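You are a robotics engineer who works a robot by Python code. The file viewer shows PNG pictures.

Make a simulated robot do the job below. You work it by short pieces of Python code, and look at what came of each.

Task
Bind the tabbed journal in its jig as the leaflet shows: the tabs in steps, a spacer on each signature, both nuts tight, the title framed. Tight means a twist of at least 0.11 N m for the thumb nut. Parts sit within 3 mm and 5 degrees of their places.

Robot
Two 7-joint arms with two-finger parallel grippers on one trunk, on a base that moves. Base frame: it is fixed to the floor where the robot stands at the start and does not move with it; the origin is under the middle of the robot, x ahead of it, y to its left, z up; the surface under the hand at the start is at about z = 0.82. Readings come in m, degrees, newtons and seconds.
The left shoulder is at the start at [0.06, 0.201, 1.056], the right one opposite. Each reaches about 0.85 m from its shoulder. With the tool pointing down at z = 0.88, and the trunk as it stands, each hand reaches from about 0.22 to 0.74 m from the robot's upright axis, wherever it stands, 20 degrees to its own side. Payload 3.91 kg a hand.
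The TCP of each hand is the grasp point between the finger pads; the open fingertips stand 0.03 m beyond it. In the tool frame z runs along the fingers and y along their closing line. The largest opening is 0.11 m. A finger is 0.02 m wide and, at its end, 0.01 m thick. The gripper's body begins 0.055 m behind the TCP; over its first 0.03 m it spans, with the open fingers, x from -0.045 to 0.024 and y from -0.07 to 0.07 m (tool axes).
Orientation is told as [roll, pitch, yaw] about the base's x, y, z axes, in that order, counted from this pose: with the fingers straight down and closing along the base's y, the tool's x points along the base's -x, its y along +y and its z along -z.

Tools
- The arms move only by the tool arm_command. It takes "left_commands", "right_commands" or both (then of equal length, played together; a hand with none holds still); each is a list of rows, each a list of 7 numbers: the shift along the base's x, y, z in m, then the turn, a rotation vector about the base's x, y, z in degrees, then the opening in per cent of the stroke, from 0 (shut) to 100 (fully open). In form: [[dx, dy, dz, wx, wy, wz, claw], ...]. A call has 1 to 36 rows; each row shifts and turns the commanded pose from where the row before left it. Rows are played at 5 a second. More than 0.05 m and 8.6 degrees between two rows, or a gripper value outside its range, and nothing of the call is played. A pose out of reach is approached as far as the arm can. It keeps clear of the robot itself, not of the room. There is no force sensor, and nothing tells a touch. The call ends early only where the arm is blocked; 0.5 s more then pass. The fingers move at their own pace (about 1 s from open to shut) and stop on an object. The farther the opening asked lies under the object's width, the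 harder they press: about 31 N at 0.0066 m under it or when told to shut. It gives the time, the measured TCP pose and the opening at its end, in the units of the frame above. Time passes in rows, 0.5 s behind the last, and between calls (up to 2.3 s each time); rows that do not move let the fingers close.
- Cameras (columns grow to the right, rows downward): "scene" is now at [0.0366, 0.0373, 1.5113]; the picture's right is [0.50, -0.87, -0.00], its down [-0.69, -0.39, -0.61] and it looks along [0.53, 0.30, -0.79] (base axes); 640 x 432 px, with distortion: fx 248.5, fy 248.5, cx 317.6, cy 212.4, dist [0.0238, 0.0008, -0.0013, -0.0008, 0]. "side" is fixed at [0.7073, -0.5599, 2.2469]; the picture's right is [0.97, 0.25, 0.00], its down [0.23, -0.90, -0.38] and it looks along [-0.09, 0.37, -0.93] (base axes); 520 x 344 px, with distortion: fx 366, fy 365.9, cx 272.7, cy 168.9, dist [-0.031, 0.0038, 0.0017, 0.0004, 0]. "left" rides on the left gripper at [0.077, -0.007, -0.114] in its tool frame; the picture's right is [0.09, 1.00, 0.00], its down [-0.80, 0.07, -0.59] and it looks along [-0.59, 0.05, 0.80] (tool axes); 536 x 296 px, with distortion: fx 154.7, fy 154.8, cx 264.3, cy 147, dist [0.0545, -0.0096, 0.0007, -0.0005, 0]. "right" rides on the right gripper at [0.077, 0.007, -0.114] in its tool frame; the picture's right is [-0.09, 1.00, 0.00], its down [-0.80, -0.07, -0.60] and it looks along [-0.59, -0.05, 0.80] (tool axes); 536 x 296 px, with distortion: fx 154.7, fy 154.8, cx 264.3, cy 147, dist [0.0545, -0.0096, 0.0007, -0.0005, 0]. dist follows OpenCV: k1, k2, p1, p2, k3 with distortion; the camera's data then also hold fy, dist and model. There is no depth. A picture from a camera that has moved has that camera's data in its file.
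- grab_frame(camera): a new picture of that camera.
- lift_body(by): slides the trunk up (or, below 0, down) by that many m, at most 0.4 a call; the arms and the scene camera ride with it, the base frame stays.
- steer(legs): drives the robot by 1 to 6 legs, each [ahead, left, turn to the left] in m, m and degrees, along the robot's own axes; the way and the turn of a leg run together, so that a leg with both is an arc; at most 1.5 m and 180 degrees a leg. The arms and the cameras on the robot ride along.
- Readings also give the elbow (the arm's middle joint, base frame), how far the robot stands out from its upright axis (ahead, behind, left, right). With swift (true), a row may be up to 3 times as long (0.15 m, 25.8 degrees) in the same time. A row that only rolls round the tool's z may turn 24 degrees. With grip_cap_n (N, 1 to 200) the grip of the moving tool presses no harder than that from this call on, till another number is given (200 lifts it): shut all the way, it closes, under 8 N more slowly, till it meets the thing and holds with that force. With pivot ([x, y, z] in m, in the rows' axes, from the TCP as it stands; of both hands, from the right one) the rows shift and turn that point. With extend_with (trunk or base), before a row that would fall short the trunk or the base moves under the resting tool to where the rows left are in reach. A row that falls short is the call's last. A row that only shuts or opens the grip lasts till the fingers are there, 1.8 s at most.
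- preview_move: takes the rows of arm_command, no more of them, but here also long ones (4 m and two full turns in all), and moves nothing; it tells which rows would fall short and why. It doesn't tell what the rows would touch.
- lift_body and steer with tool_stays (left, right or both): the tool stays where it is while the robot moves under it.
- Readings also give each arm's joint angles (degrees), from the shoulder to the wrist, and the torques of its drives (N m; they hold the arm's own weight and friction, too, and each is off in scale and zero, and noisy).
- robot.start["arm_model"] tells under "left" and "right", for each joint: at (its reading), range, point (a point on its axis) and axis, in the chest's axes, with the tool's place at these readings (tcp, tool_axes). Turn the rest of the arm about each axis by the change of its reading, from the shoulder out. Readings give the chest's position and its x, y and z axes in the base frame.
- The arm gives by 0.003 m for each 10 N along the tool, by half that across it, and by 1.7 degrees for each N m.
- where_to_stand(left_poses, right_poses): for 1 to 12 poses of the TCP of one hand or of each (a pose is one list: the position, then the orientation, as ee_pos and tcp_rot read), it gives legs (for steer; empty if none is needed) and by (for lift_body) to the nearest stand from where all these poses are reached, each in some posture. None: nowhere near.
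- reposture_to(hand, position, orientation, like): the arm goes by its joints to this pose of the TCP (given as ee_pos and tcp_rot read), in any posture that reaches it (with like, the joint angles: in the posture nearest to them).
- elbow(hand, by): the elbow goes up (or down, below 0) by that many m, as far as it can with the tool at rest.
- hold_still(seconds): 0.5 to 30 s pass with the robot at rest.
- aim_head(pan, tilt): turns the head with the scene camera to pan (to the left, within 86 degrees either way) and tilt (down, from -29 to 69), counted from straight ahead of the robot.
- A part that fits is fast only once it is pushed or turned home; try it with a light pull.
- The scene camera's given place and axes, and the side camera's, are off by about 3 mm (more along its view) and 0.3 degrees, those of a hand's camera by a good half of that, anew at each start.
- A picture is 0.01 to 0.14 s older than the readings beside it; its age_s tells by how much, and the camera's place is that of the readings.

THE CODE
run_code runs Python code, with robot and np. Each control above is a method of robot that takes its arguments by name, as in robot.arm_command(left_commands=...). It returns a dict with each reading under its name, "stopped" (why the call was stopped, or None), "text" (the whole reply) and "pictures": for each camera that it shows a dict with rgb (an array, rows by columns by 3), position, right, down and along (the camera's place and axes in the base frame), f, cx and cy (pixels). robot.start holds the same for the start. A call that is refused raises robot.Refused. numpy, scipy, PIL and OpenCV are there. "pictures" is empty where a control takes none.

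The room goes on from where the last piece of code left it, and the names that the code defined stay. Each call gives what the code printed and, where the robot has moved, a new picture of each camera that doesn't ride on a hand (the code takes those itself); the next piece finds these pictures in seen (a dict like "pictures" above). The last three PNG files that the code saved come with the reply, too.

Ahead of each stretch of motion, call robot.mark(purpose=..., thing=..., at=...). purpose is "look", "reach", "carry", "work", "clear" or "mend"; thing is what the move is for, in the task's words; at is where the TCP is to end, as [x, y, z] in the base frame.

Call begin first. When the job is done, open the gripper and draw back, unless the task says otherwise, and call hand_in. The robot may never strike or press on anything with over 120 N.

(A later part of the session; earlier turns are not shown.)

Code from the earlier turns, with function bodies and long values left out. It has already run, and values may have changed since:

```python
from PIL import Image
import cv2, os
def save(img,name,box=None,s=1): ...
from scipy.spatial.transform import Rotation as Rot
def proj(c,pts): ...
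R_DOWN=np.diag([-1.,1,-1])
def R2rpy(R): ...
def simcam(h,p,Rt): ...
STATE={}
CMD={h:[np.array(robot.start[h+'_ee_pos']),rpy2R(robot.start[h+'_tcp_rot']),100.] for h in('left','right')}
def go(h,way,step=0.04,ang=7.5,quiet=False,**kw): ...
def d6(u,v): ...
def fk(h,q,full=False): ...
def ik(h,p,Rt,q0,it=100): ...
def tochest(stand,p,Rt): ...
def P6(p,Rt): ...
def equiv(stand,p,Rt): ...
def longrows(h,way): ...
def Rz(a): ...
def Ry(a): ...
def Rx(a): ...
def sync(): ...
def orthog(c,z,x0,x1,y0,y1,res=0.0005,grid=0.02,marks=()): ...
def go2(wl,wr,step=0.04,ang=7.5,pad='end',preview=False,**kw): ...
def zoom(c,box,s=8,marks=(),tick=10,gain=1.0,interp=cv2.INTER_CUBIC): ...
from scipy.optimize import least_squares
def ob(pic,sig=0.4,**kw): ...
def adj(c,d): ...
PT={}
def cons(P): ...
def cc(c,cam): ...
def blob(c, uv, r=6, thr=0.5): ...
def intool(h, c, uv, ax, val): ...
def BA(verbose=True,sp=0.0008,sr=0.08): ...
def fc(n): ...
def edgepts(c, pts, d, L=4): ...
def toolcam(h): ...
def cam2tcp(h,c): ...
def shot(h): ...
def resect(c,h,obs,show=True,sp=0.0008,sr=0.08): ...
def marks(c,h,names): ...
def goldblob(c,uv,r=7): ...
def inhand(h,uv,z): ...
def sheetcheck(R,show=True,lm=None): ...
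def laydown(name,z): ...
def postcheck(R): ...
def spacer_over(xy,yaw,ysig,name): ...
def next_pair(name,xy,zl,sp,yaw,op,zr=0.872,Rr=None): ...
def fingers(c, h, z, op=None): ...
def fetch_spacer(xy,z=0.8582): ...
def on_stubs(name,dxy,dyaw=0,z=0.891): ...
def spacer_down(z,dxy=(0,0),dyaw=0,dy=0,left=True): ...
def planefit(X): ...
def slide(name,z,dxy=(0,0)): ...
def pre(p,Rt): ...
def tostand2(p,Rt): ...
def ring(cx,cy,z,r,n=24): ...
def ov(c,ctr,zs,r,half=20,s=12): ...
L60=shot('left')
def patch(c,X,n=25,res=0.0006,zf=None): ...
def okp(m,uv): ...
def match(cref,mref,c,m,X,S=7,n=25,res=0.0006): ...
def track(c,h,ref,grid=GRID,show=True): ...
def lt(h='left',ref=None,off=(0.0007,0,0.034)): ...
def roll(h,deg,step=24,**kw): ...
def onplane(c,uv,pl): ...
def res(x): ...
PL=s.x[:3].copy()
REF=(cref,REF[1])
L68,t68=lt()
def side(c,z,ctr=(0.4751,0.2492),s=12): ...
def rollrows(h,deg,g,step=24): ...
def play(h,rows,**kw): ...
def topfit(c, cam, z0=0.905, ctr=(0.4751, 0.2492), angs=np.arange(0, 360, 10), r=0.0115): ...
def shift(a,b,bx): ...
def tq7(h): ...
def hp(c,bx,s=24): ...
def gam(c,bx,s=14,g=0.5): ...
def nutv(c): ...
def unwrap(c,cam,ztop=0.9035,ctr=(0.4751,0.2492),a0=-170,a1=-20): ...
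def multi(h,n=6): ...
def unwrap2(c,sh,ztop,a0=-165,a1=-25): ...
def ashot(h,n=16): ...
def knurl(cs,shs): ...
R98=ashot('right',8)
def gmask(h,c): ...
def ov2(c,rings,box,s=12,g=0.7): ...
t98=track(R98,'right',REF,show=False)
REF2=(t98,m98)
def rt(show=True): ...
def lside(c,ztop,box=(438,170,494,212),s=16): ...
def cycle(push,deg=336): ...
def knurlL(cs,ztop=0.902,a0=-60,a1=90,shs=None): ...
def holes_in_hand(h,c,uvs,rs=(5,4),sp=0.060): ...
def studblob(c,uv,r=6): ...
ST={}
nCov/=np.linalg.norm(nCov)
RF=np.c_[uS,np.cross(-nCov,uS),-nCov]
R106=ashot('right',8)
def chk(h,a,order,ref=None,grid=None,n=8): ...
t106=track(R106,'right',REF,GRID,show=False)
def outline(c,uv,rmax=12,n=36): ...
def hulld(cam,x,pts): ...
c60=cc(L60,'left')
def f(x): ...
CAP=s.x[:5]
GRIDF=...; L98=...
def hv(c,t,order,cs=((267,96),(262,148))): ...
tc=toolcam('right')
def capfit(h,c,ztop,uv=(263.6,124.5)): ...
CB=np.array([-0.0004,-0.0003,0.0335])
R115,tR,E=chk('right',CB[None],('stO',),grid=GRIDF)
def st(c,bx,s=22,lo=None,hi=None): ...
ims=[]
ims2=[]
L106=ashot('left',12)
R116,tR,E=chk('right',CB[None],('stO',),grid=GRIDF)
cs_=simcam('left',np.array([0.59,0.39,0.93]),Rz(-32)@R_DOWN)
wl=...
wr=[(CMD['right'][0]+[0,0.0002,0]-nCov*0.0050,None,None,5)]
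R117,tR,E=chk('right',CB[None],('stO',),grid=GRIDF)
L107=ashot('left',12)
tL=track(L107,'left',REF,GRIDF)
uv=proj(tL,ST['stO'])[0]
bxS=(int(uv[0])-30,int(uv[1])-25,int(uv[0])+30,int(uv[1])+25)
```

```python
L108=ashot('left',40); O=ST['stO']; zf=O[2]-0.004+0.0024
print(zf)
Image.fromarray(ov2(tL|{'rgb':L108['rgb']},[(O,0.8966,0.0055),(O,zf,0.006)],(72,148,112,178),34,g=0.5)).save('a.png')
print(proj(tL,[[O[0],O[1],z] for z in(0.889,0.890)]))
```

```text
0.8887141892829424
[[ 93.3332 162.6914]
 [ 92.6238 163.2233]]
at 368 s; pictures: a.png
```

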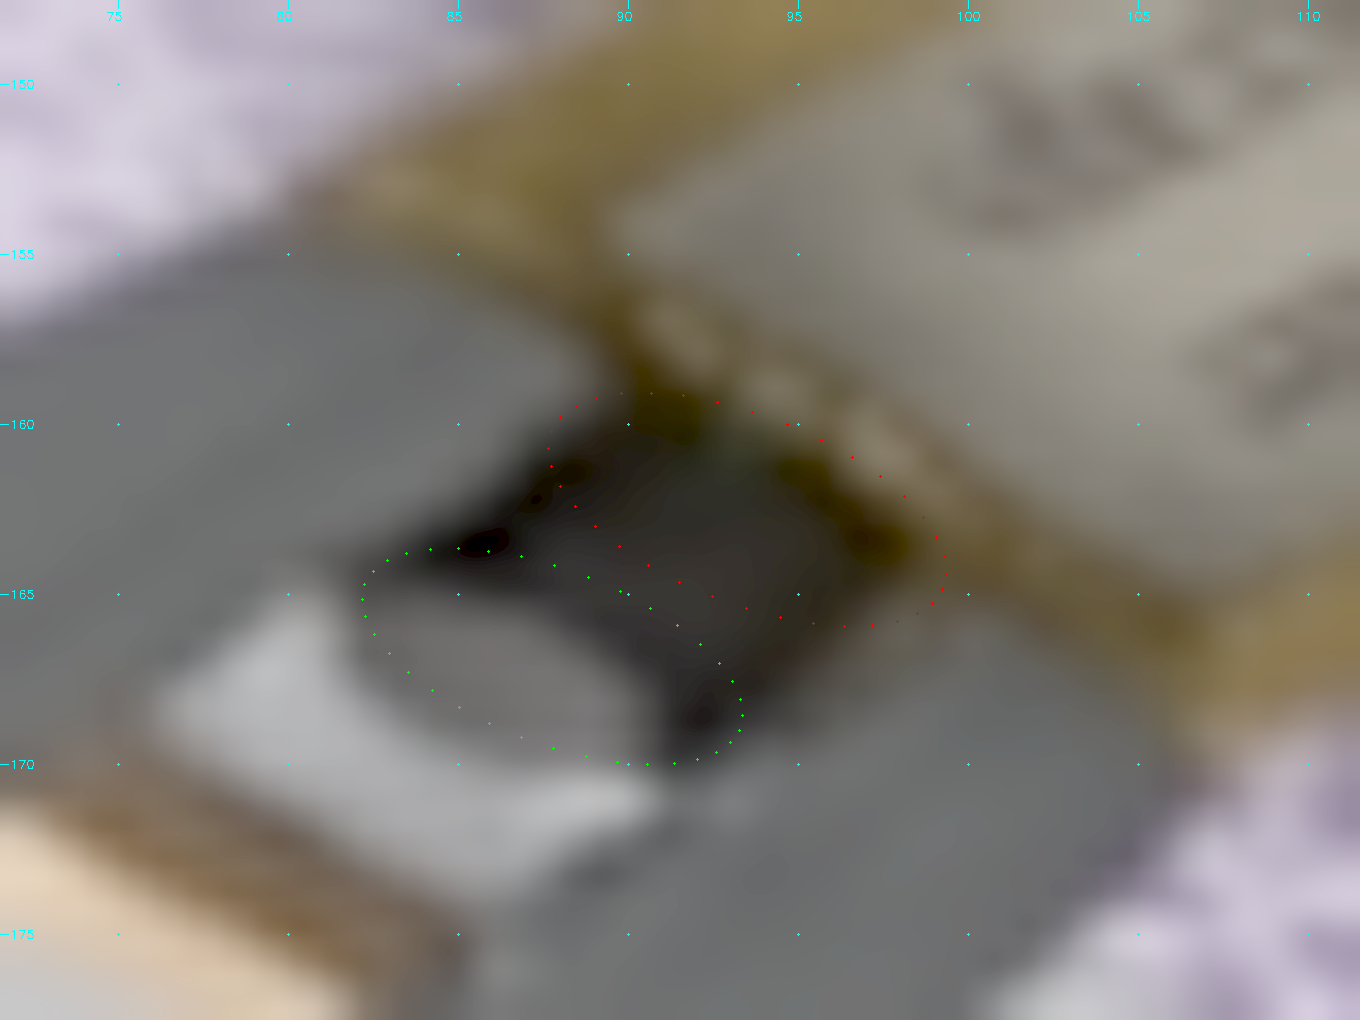

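```python
go('right',[(CMD['right'][0]+[0.0002,0,0]-nCov*0.0042,None,None,2)])
R118,tR,E=chk('right',CB[None],('stO',),grid=GRIDF); print(shift(R115,R118,(256,119,271,133)))
L109=ashot('left',30)
print('cap',shift(L108,L109,(78,160,94,174)),'title',shift(L108,L109,(96,142,122,164)),'nut',shift(L108,L109,(32,66,84,102)))
Image.fromarray(np.hstack([ov2(tL|{'rgb':c['rgb']},[(O,0.8966,0.0055),(O,zf,0.006)],(76,150,108,176),24,g=0.5) for c in(L108,L109)])).save('a.png')
```

```text
right [0.5456 0.1672 0.9203] rot [-0.2, 1.7, 90.3] op 0.0118 q [-12.4, 36.0, 7.9, 105.9, -33.3, 50.8, -47.3] tq [-3.27, -8.46, 1.83, -2.58, 0.13, -0.37, -0.03] err mm [ 1.1 -2.1  3.3] deg [ 0.11 -0.1   0.  ] t 368.9
track 23 rms 0.18 [0.5441 0.1669 0.919 ] [-0.43  1.96 90.77]
  stO shift [ 0.69 -0.31] stud tip above part top 8.8
(array([0.07, 0.08], dtype=float32), 0.957)
cap (array([0.55, 0.3 ], dtype=float32), 0.988) title (array([0.38, 0.37], dtype=float32), 0.97) nut (array([-0.26,  0.49], dtype=float32), 0.988)
at 369 s; pictures: scene, side, a.png
```

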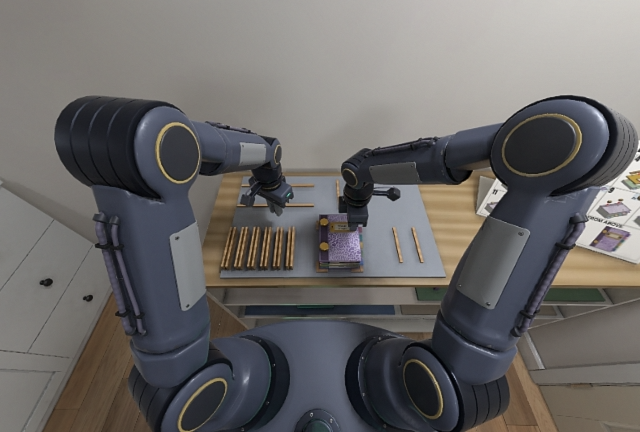

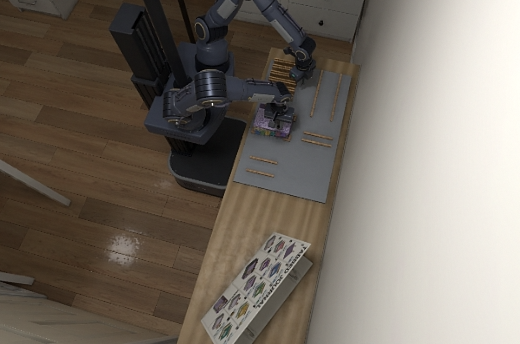

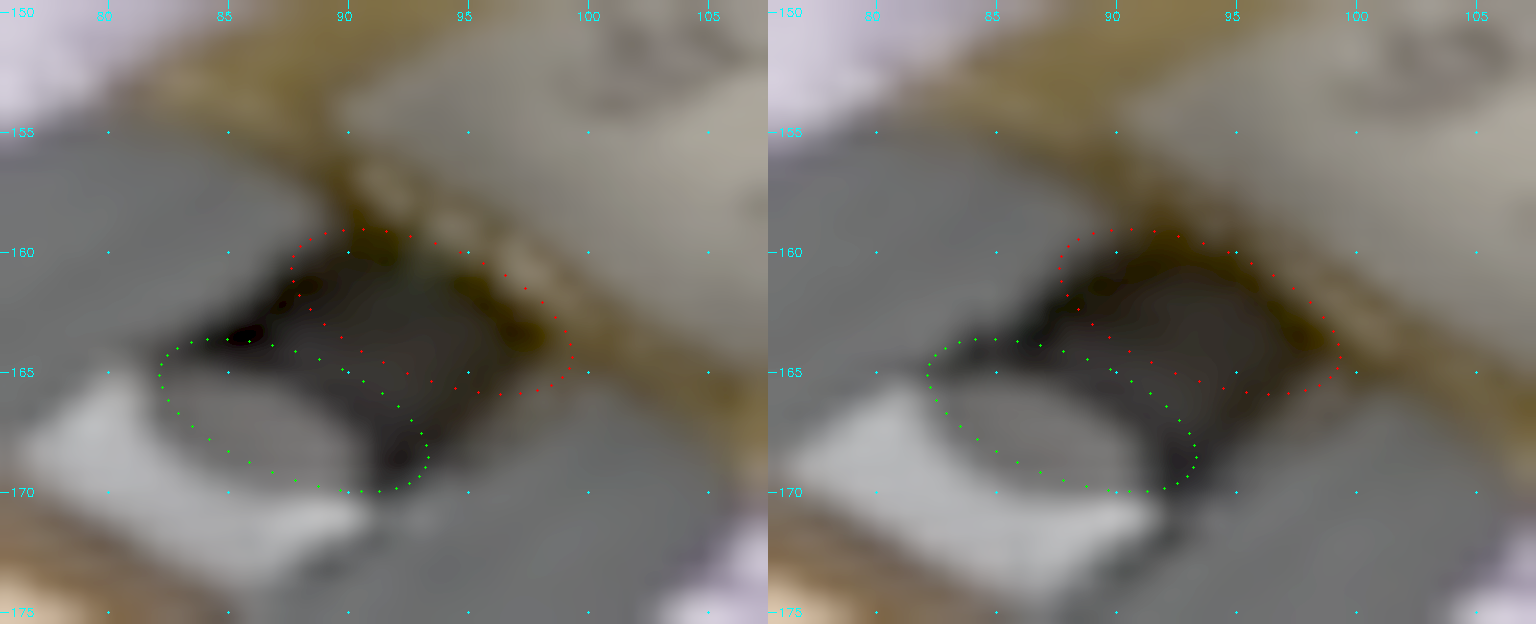

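```python
go('right',[(CMD['right'][0]+nCov*0.0062,None,None,2)])
R119,tR,E=chk('right',CB[None],('stO',),grid=GRIDF); print(shift(R115,R119,(256,119,271,133)))
L110=ashot('left',30)
print('cap',shift(L108,L110,(78,160,94,174)),'title',shift(L108,L110,(96,142,122,164)),'nut',shift(L108,L110,(32,66,84,102)))
Image.fromarray(np.hstack([ov2(tL|{'rgb':c['rgb']},[(O,0.8966,0.0055),(O,zf,0.006)],(76,150,108,176),24,g=0.5) for c in(L109,L110)])).save('a.png')
```

```text
right [0.5441 0.1684 0.9223] rot [0.0, 1.7, 90.3] op 0.0118 q [-12.4, 35.7, 8.1, 105.7, -33.0, 51.4, -47.4] tq [-5.48, -11.99, 2.67, -4.75, -0.02, -0.18, 0.06] err mm [-0.4 -1.1 -0.9] deg [ 0.11  0.1  -0.  ] t 369.6
track 22 rms 0.09 [0.5445 0.1664 0.9203] [-0.1   1.85 90.63]
  stO shift [0.51 0.14] stud tip above part top 7.5
(array([0.08, 0.08], dtype=float32), 0.949)
cap (array([-1.2 ,  0.72], dtype=float32), 0.968) title (array([-0.72,  0.13], dtype=float32), 0.974) nut (array([-1.17, -0.52], dtype=float32), 0.994)
at 370 s; pictures: scene, side, a.png
```

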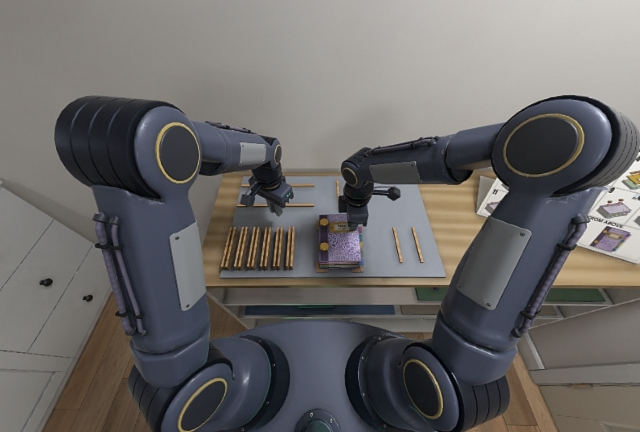

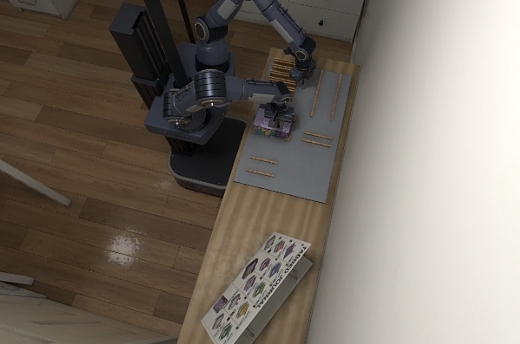

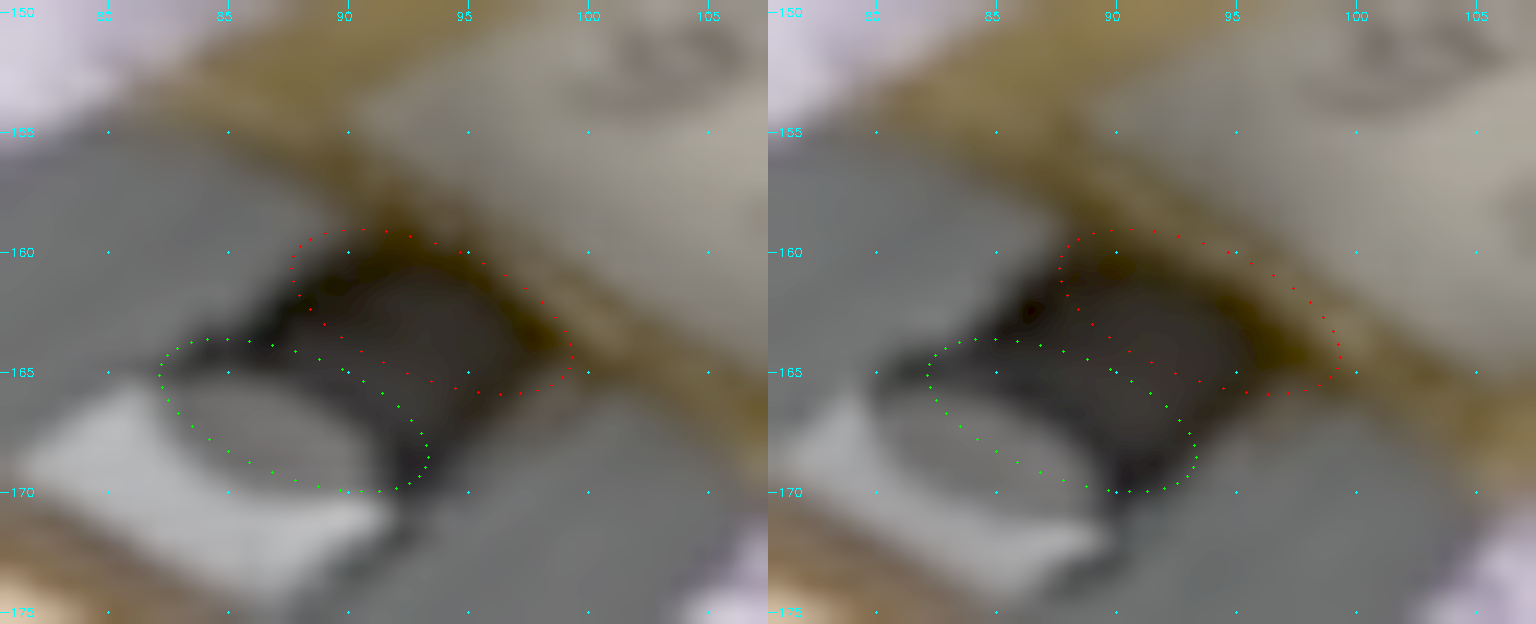

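```python
go('right',[(CMD['right'][0]-nCov*0.010,None,None,3)])
R120,tR,E=chk('right',CB[None],('stO',),grid=GRIDF); print(shift(R115,R120,(256,119,271,133)))
L111=ashot('left',30)
print('cap',shift(L108,L111,(78,160,94,174)),'title',shift(L108,L111,(96,142,122,164)),'nut',shift(L108,L111,(32,66,84,102)))
Image.fromarray(np.hstack([ov2(tL|{'rgb':c['rgb']},[(O,0.8966,0.0055),(O,zf,0.006)],(76,150,108,176),24,g=0.5) for c in(L109,L111)])).save('a.png')
```

```text
right [0.5459 0.1681 0.9178] rot [-0.2, 1.5, 90.3] op 0.0119 q [-12.3, 36.1, 7.8, 105.8, -33.5, 50.6, -47.3] tq [-3.62, -5.67, 1.21, -0.55, 0.37, -0.5, 0.06] err mm [ 1.4 -1.1  4.6] deg [ 0.31 -0.09  0.  ] t 370.4
track 23 rms 0.22 [0.5442 0.1667 0.9181] [-0.43  1.9  90.51]
  stO shift [ 0.54 -0.12] stud tip above part top 9.7
(array([0.  , 0.06], dtype=float32), 0.974)
cap (array([1.55, 0.77], dtype=float32), 0.983) title (array([1.29, 0.34], dtype=float32), 0.965) nut (array([-0.23,  1.02], dtype=float32), 0.99)
at 370 s; pictures: scene, side, a.png
```

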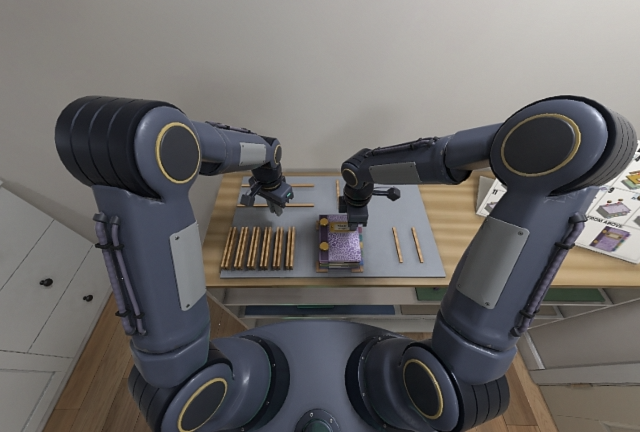

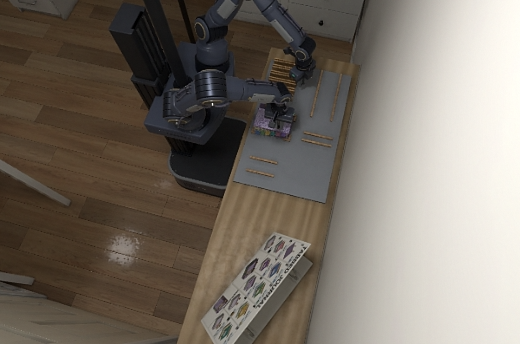

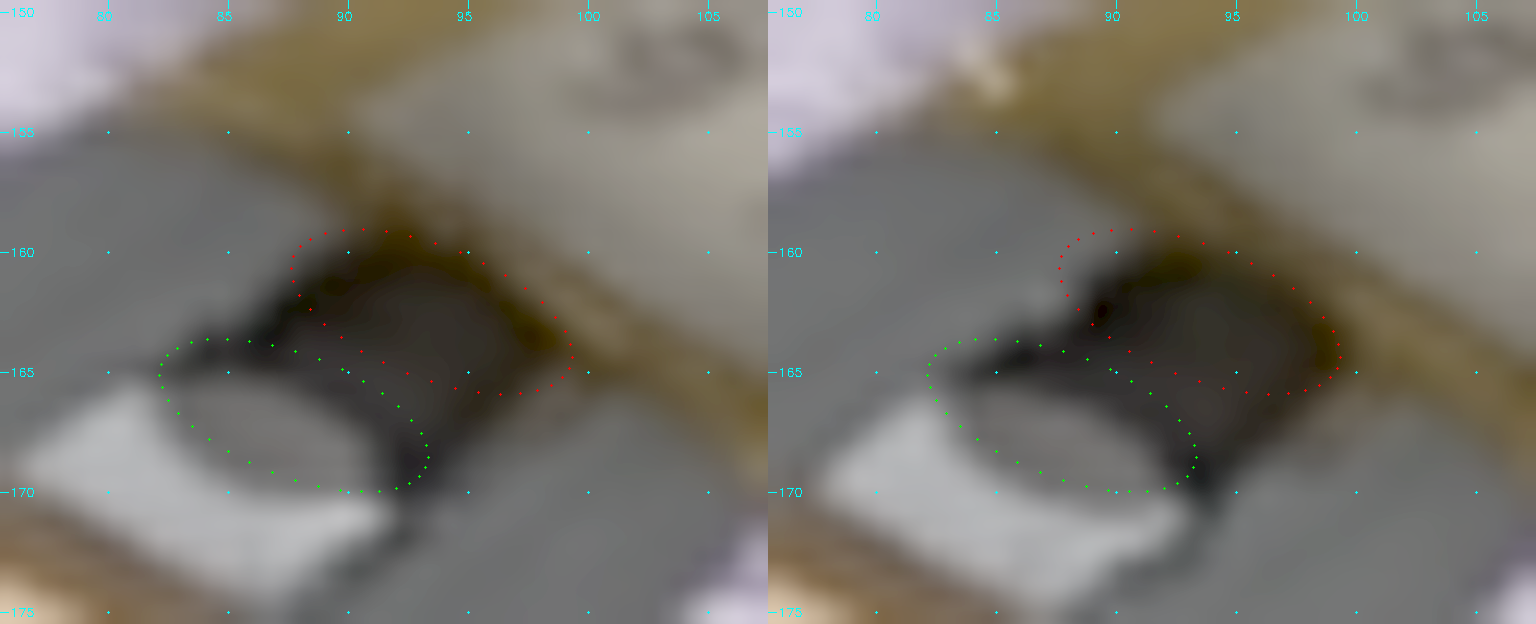

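```python
go('right',[(CMD['right'][0]+nCov*0.0115,None,None,3),(None,None,None,1)])
R121,tR,E=chk('right',CB[None],('stO',),grid=GRIDF); print(shift(R115,R121,(256,119,271,133)))
L112=ashot('left',30)
print('cap',shift(L108,L112,(78,160,94,174)),'title',shift(L108,L112,(96,142,122,164)),'nut',shift(L108,L112,(32,66,84,102)),'rack',shift(L108,L112,(200,70,260,112)))
Image.fromarray(np.hstack([ov2(tL|{'rgb':c['rgb']},[(O,0.8966,0.0055),(O,zf,0.006)],(76,150,108,176),24,g=0.5) for c in(L111,L112)])).save('a.png')
```

```text
right [0.5436 0.1676 0.924 ] rot [0.0, 1.8, 90.3] op 0.0119 q [-12.5, 35.4, 8.1, 105.8, -33.0, 51.4, -47.4] tq [-5.29, -12.45, 2.88, -4.78, 0.08, 0.15, -0.02] err mm [-0.9 -1.9 -0.7] deg [ 0.01  0.1  -0.  ] t 371.3
track 23 rms 0.09 [0.5448 0.1664 0.9207] [-0.38  1.81 90.87]
  stO shift [0.01 0.22] stud tip above part top 7.1
(array([0.  , 0.15], dtype=float32), 0.972)
cap (array([-2.17,  1.85], dtype=float32), 0.847) title (array([-1.5,  0.8], dtype=float32), 0.914) nut (array([-1.31, -0.41], dtype=float32), 0.986) rack (array([-0.02,  0.1 ], dtype=float32), 0.997)
at 371 s; pictures: scene, side, a.png
```

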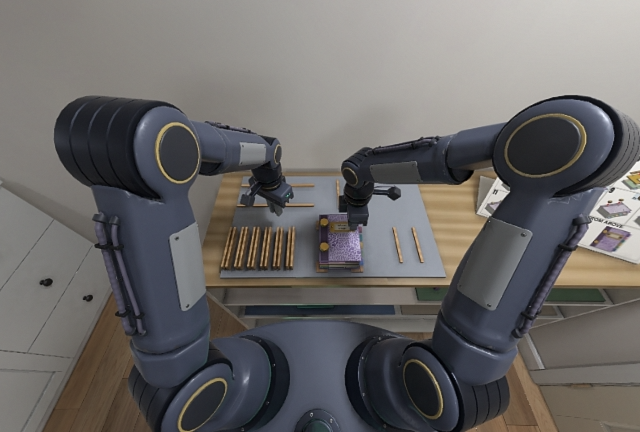

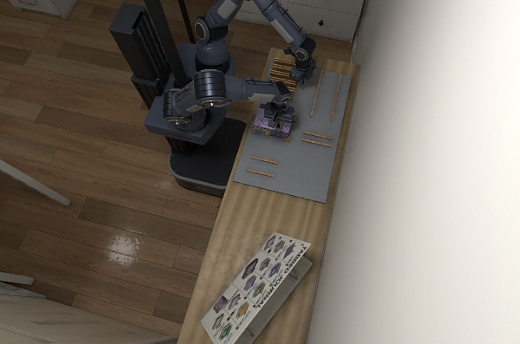

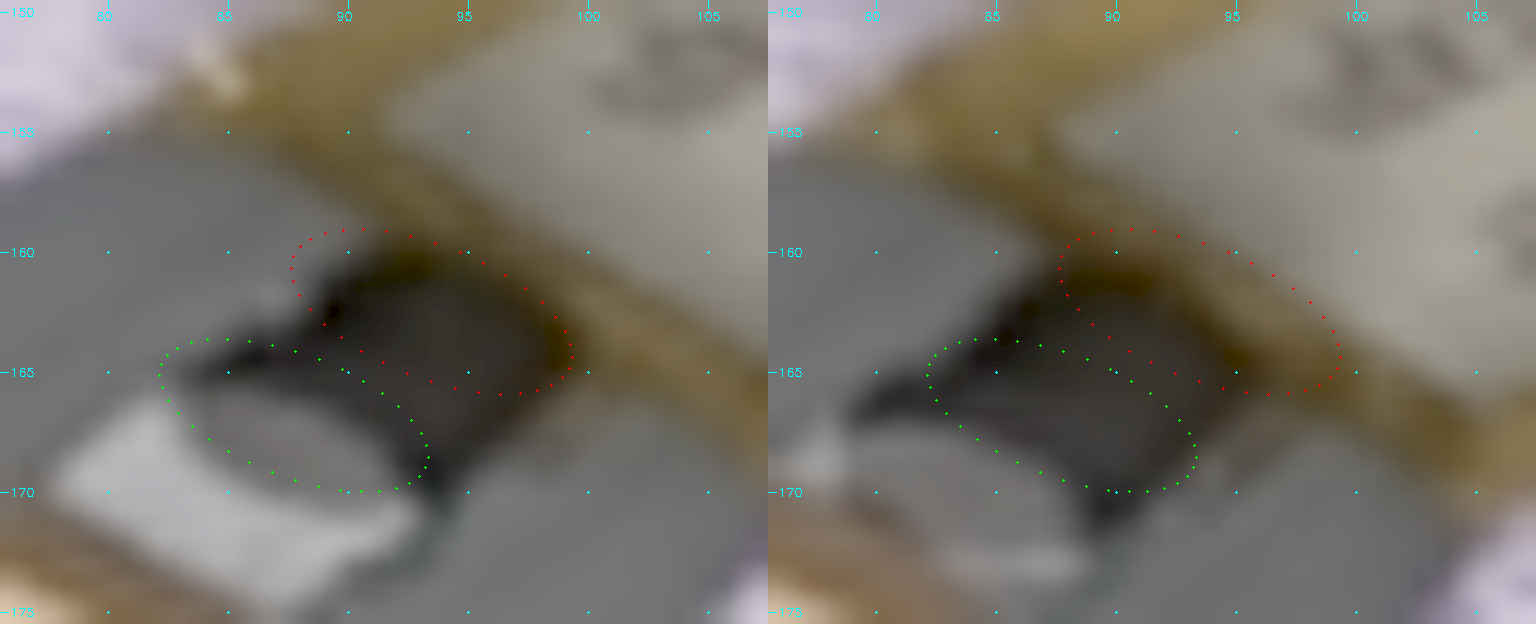

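```python
def rigid(ca,cb,cam,pts,hw=8):
    O_=[];Xs=[]
    for X in pts:
        uv=proj(cam,X)[0]; bx=(int(uv[0])-hw,int(uv[1])-hw,int(uv[0])+hw,int(uv[1])+hw)
        if bx[0]<0 or bx[1]<0: continue
        s_=shift(ca,cb,bx)
        if s_ is not None and s_[1]>0.9: O_.append(uv+s_[0]); Xs.append(X)
    Xs=np.array(Xs);O_=np.array(O_); c0=np.array([0.515,0.249,0.885])
    mv=lambda x,X:(X-c0)@Rot.from_rotvec(x[3:],degrees=True).as_matrix().T+c0+x[:3]/1000
    s=least_squares(lambda x:np.r_[((proj(cam,mv(x,Xs))-O_)/0.15).ravel(),x/[1.5,1.5,1.5,2,1,1]],np.zeros(6),loss='soft_l1')
    print(len(Xs),'t mm',s.x[:3].round(2),'rot',s.x[3:].round(2),'res',np.abs(s.fun[:-6]).mean().round(2),'stud moves',((mv(s.x,O[None])-O)*1000).round(1))
cov=[np.array([x,y,PL[0]+PL[2]*(y-0.225)]) for x in(0.46,0.48,0.50,0.515,0.575) for y in(0.165,0.185,0.205,0.225)]
for c in(L109,L110,L111,L112): rigid(L108,c,tL,cov)
for nm,X in(('near nut',[0.4751,0.249,0.897]),('far nut',[0.5551,0.249,0.897]),('spine near',[0.45,0.262,0.86]),('spine far',[0.585,0.262,0.85])):
    uv=proj(tL,X)[0]; J=(proj(tL,np.array(X)+np.eye(3)*0.001)-uv).round(2); hw=26 if nm=='near nut' else 14
    print(nm,uv.round(0),J.tolist(),[shift(L108,c,(max(0,int(uv[0])-hw),max(0,int(uv[1])-hw),int(uv[0])+hw,int(uv[1])+hw))[0].tolist() for c in(L109,L110,L111,L112)])
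Image.fromarray(np.vstack([gam(c,(0,10,210,190),4,0.7) for c in(L108,L112)])).save('a.png')
```

```text
16 t mm [ 0.58 -0.2   0.8 ] rot [ 0.54  0.64 -0.04] res 0.66 stud moves [[ 0.6 -0.3 -0.3]]
16 t mm [-0.51  0.64  0.63] rot [-0.31 -0.12  0.07] res 0.39 stud moves [[-0.4  0.7  1.1]]
17 t mm [ 0.79 -0.08  0.81] rot [1.03 1.12 0.26] res 0.63 stud moves [[ 1.3 -0.  -1.3]]
13 t mm [-0.24  0.44  0.91] rot [-1.25  0.03 -0.07] res 0.81 stud moves [[-0.3  0.5  2.7]]
near nut [58. 84.] [[1.39, 1.09], [0.66, -0.53], [-1.23, 0.32]] [[-0.41999998688697815, 0.6399999856948853], [-1.059999942779541, -0.5199999809265137], [-0.23999999463558197, 1.1399999856948853], [-1.4700000286102295, -0.28999999165534973]]
far nut [142. 149.] [[0.77, 0.61], [0.61, -0.31], [-0.56, 0.53]] [[0.28999999165534973, 0.5400000214576721], [-0.3700000047683716, 0.10000000149011612], [0.5099999904632568, 0.5799999833106995], [-0.5699999928474426, 0.03999999910593033]]
spine near [76. 41.] [[1.22, 1.16], [0.63, -0.56], [-1.03, 0.06]] [[-1.0700000524520874, 0.8399999737739563], [-0.49000000953674316, -0.800000011920929], [-1.0399999618530273, 0.8500000238418579], [-0.20000000298023224, -0.8299999833106995]]
spine far [186. 141.] [[0.49, 0.49], [0.51, -0.25], [-0.27, 0.38]] [[0.09000000357627869, 0.28999999165534973], [-0.07999999821186066, 0.10999999940395355], [0.14000000059604645, 0.17000000178813934], [-0.05000000074505806, -0.009999999776482582]]
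at 371 s; pictures: a.png
```

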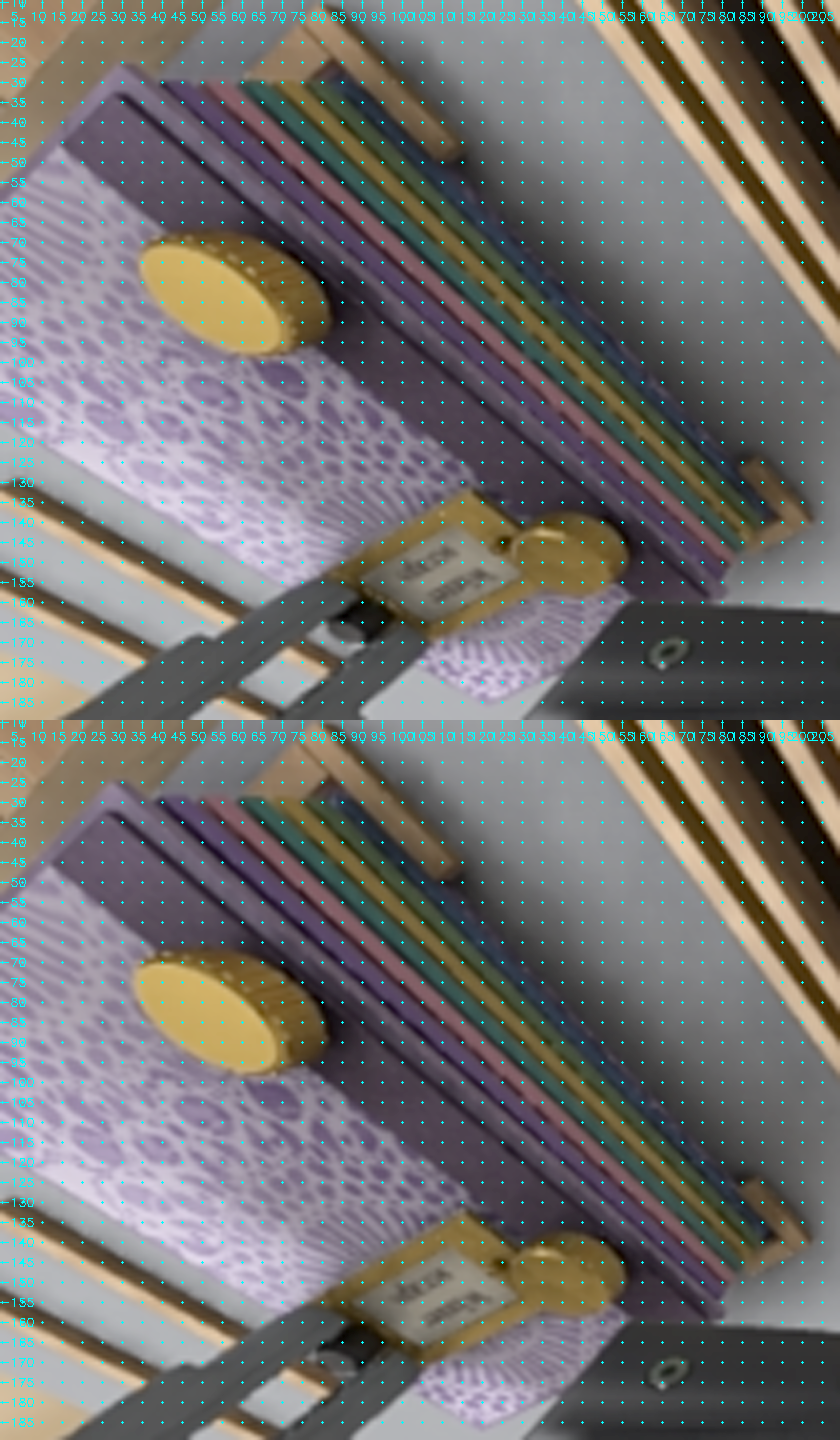

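```python
go('right',[(CMD['right'][0]-nCov*0.0055,None,None,2)])
robot.mark(purpose="clear",thing="cap",at=[0.56,0.02,0.945])
go('right',[(None,None,22,1)])
tcl=toolcam('left'); L113=ashot('left',16)
pts=outline(L113,(264.3,126.5),9,48)
Image.fromarray(np.hstack([ov2(tcl|{'rgb':c['rgb']},[((0,0),0.0228,0.006),((0,0),0.0310,0.006)],(249,112,281,140),20,g=0.6) for c in(L113,L106)]+[ov2(tc|{'rgb':R115['rgb']},[((-0.0004,-0.0003),0.0237,0.006),((-0.0004,-0.0003),0.0319,0.006)],(248,110,280,138),20,g=0.6)])).save('a.png')
x=capfit('left',L113,0.0223,(264.3,126.5)); x=capfit('right',R115,0.0232)
for yaw in(20,30,140,150,160):
    cs_=simcam('right',np.array([0.56,0.02,0.93]),Rz(yaw)@R_DOWN); print(yaw,proj(cs_,[ST['stO'],ST['stS']]).round(0).tolist())
```

```text
right [0.5444 0.1662 0.9207] rot [-0.1, 1.7, 90.3] op 0.0118 q [-12.4, 35.8, 7.9, 105.9, -33.3, 50.8, -47.3] tq [-4.28, -10.24, 2.76, -3.19, 0.35, 0.07, -0.04] err mm [-0.1 -3.2  1.5] deg [0.11 0.   0.  ] t 372.0
right [0.5436 0.1664 0.9193] rot [0.0, 1.7, 90.3] op 0.0238 q [-12.3, 35.9, 7.9, 106.2, -33.3, 50.5, -47.2] tq [-4.74, -12.32, 2.56, -4.6, -0.01, 0.1, -0.01] err mm [-0.9 -3.   0.1] deg [ 0.11  0.1  -0.  ] t 373.0
cap in hand [-0.0005 -0.    ] 0.21
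cap in hand [-0.0004 -0.0003] 0.12
20 [[390.0, 137.0], [434.0, 147.0]]
30 [[375.0, 154.0], [409.0, 168.0]]
140 [[203.0, 188.0], [184.0, 204.0]]
150 [[187.0, 180.0], [163.0, 194.0]]
160 [[172.0, 170.0], [140.0, 182.0]]
at 373 s; pictures: scene, side, a.png
```

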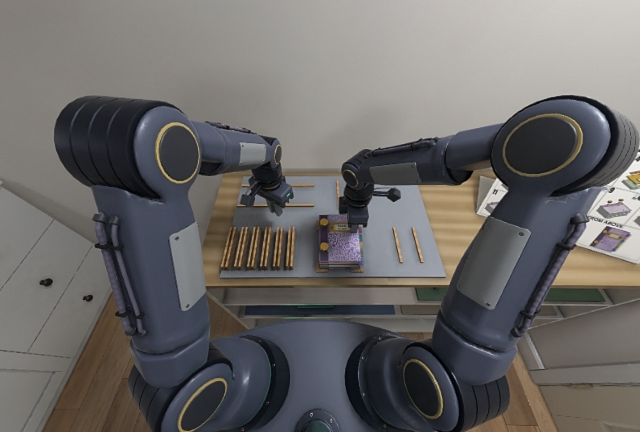

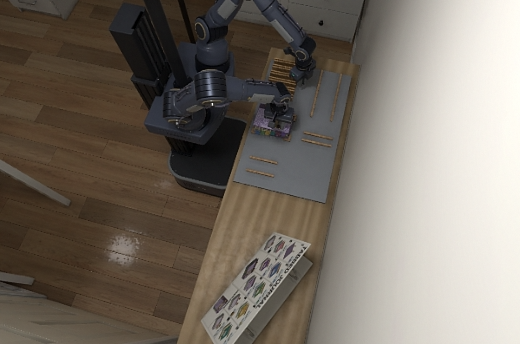

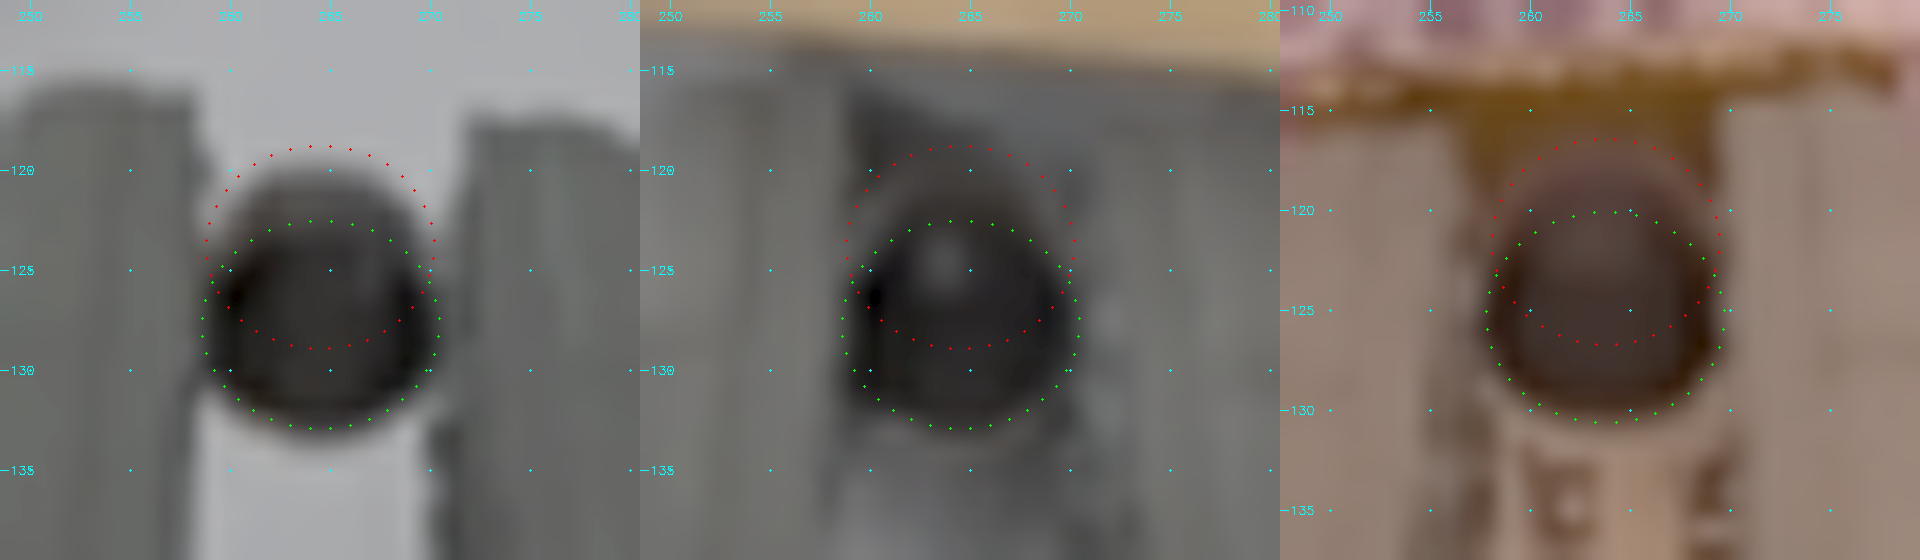

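```python
RS=Rot.from_rotvec(nCov*-23.8,degrees=True).as_matrix()@RF; CBL=np.array([-0.0007,-0.0001,0.0318])
tgt=ST['stS']+nCov*0.004+nCov*0.013-RS@CBL; print(tgt,R2rpy(RS))
robot.mark(purpose="carry",thing="second cap",at=[float(x) for x in tgt-nCov*0.0186])
offL=np.array([0.0,0.0,0.0])
wr=[(CMD['right'][0]+nCov*0.026,None,30,1),([0.555,0.03,0.94],Rz(22)@R_DOWN,60)]
wl=[([0.585,0.375,0.955],Rz(-55)@R_DOWN,None,4),(tgt+offL+nCov*0.015,RS,None,8),(tgt+offL,None,None,2)]
go2(wl,wr)
L114,tL,E=chk('left',CBL[None],('stS',),grid=GRIDF)
R122=ashot('right',16); tR=track(R122,'right',REF,GRIDF)
save(L114,'a.png',s=2)
uv=proj(tR,ST['stS'])[0]; bxR=(int(uv[0])-55,int(uv[1])-35,int(uv[0])+45,int(uv[1])+35); print(bxR)
Image.fromarray(np.hstack([gam(L114,(244,100,284,140),17),gam(R122,bxR,10)[:680]])).save('b.png')
```

```text
[0.5453 0.2279 0.9372] [   0.8254   -1.613  -113.5119]
left [0.5443 0.23   0.9369] rot [0.7, -2.1, -113.7] op 0.0119 q [-35.2, 45.6, -2.2, 93.2, -16.6, 52.5, -68.4] tq [-3.22, -11.97, 2.28, -4.62, 0.03, -0.06, -0.07] err mm [-1.   2.1 -0.3] deg [-0.4   0.31 -0.19] t 376.7
right [0.5558 0.0276 0.9392] rot [-0.1, 0.1, 22.0] op 0.0658 q [-5.5, 26.2, -8.0, 105.2, -21.7, 50.3, -9.6] tq [-4.89, -11.27, 2.04, -4.83, 0.02, 0.16, 0.06] err mm [ 0.8 -2.4 -0.8] deg [-0.13  0.06  0.  ] t 376.7
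track 6 rms 0.15 [0.5456 0.2276 0.9377] [   0.73   -2.1  -113.64]
  stS shift [-0.16  0.51] stud tip above part top -13.5
track 36 rms 0.07 [0.5575 0.0282 0.9398] [-0.46  0.14 22.6 ]
(359, 112, 459, 182)
at 377 s; pictures: scene, side, a.png, b.png
```

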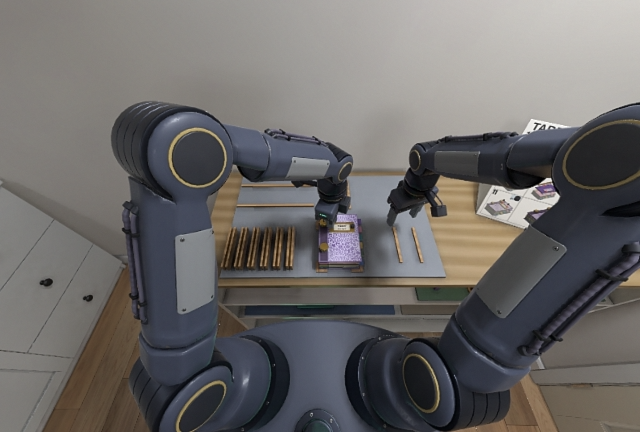

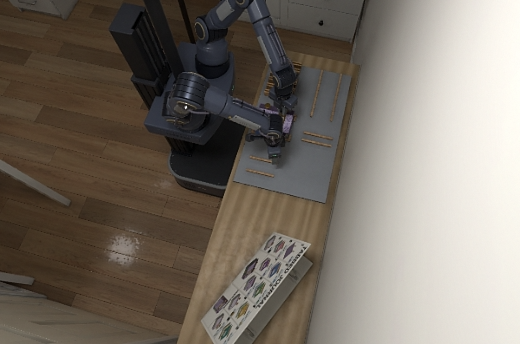

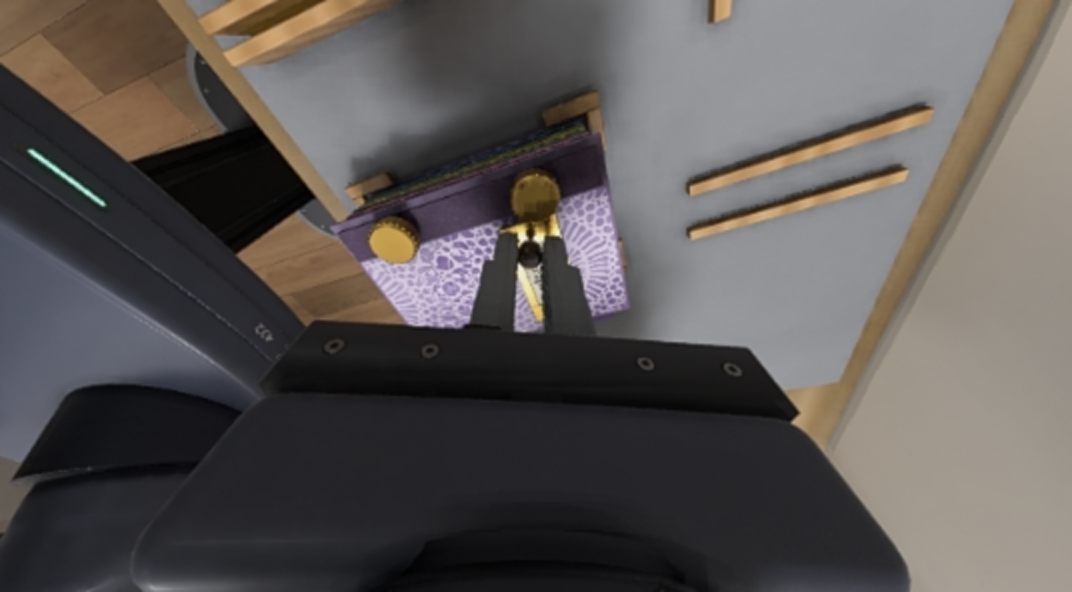

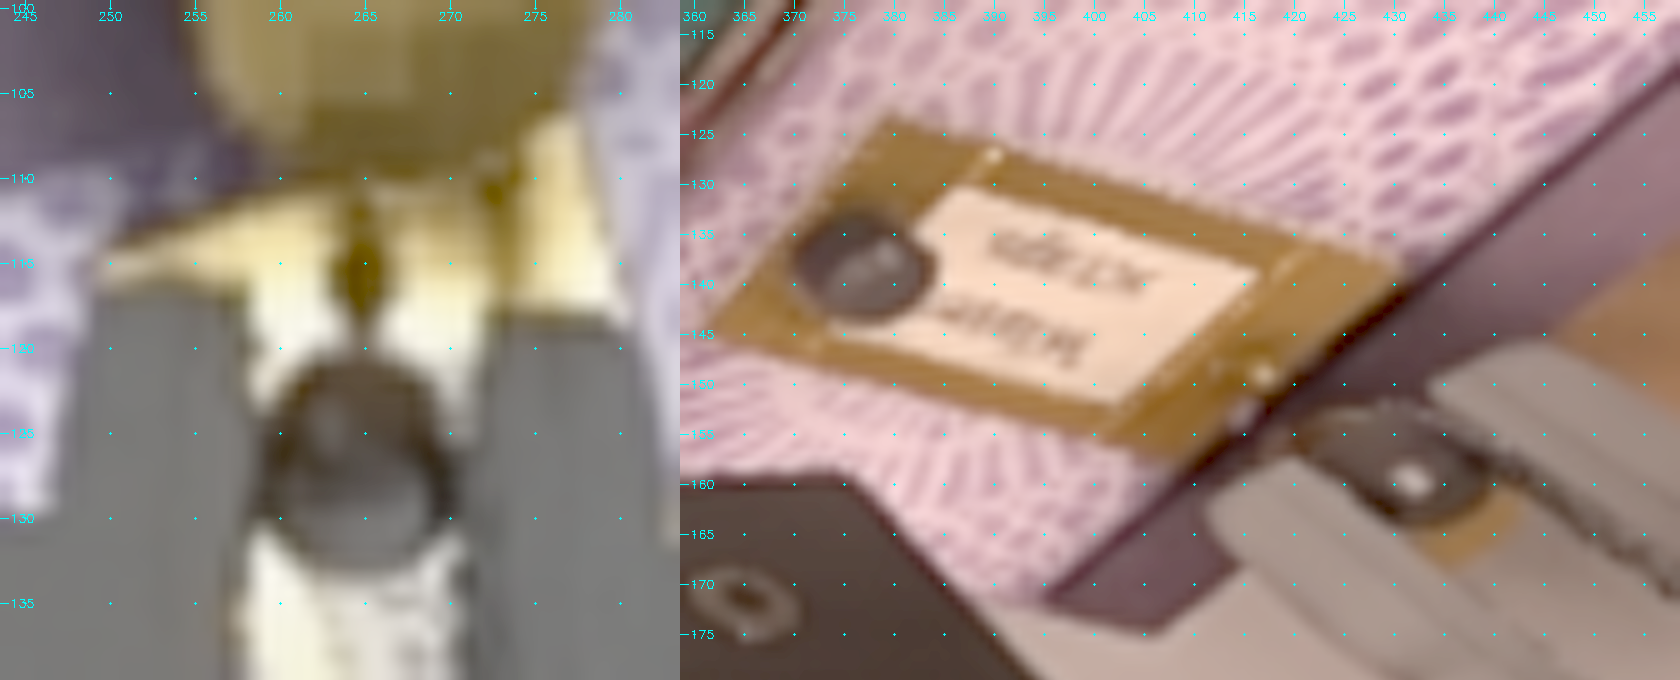

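```python
def gmask(h,c):
    m=np.ones(c['rgb'].shape[:2],np.uint8)
    poly=np.array([[150,158],[380,158],[412,200],[470,260],[480,296],[55,296],[60,260],[118,195]],np.int32); cv2.fillPoly(m,[poly],0)
    op=STATE[h+'_opening'] if 'op' not in c else c['op']; w=op*1000*0.5
    cv2.fillPoly(m,[np.array([[264-w-13,113],[264+w+13,113],[264+w*1.25+28,165],[264-w*1.25-28,165]],np.int32)],0)
    m[:3]=0; m[:,:3]=0; m[:,-3:]=0; m[-3:]=0
    return m
ref3=(tR,gmask('right',R122))
GR4=[np.array([x,y,PL[0]+PL[1]*(x-0.515)+PL[2]*(y-0.225)]) for x in list(np.arange(0.446,0.518,0.008))+[0.573,0.578,0.583] for y in np.arange(0.158,0.231,0.008)]
def track2(c,h,refs,grid):
    m=gmask(h,c); c1=cc(c,h)
    for it in range(2):
        obs=[]
        for X in grid:
            for ref in refs:
                q=match(ref[0],ref[1],c1,m,X)
                if q is not None: obs.append((X,q,0.25)); break
        c1=resect(c,h,obs,show=False,sp=0.0012,sr=0.15)
    e=np.array([proj(c1,o[0])[0]-o[1] for o in obs]); p,Rt=cam2tcp(h,c1); print('track2',len(obs),sum(o[0][0]>0.56 for o in obs),'rms',e.std().round(2),p.round(4),R2rpy(Rt).round(2)); return c1
def chk2(c):
    t=track2(c,'left',[REF,REF2],GR4); p,Rt=cam2tcp('left',t); d=ST['stS']+nCov*0.004-(p+Rt@CBL); print('  shift',((d-nCov*(d@nCov))*1000).round(2)[:2],'tip above cap bottom',round(d@nCov*1000,1)); return t,d
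tL,d=chk2(L114); print(proj(tL,[ST['stS']-nCov*0.0016,ST['stS']+nCov*0.003]))
p,Rt=cam2tcp('left',tL); ct=p+Rt@(CBL-[0,0,0.009]); cb=p+Rt@CBL
Image.fromarray(np.hstack([ov2(tL,[(ST['stS'],0.8869,0.0026),(ST['stS'],0.8915,0.0016)],(254,108,276,136),24,g=1.0),ov2(tR,[(ct,ct[2],0.005),(cb,cb[2],0.006),(ST['stS'],0.8869,0.0026),(ST['stS'],0.8915,0.0016)],(405,140,445,168),24,g=0.6)])).save('a.png')
```

```text
track2 40 21 rms 0.08 [0.5451 0.228  0.9371] [   0.8    -2.24 -113.2 ]
  shift [0.36 0.24] tip above cap bottom -12.9
[[264.5753 116.0597]
 [264.5783 117.8868]]
at 377 s; pictures: a.png
```

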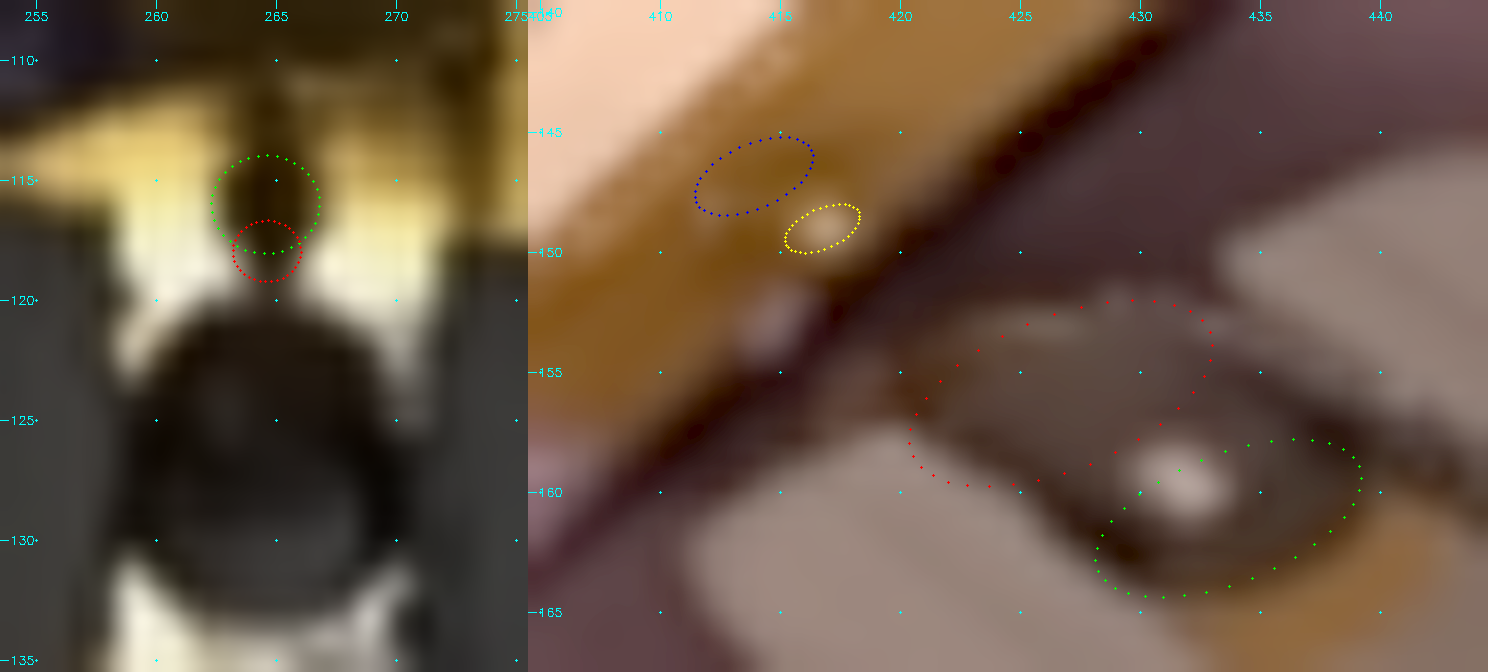

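```python
go('left',[(CMD['left'][0]+[0.0003,0.0002,0]-nCov*0.012,None,None,2)])
L115=ashot('left',8); tL,d=chk2(L115)
R123=ashot('right',16)
Image.fromarray(np.hstack([gam(L115,(244,100,284,140),17),gam(R123,(395,130,445,170),17)])).save('a.png')
```

```text
left [0.5454 0.2299 0.9247] rot [0.6, -2.1, -113.7] op 0.0119 q [-36.0, 46.9, -4.1, 93.6, -15.3, 50.5, -69.6] tq [-3.32, -12.34, 1.83, -4.26, -0.06, -0.17, -0.03] err mm [-0.2  2.2 -0.6] deg [-0.36  0.4  -0.2 ] t 377.4
track2 32 17 rms 0.11 [0.5459 0.2286 0.9263] [   0.59   -2.3  -113.29]
  shift [-0.27 -0.69] tip above cap bottom -2.1
at 377 s; pictures: scene, side, a.png
```

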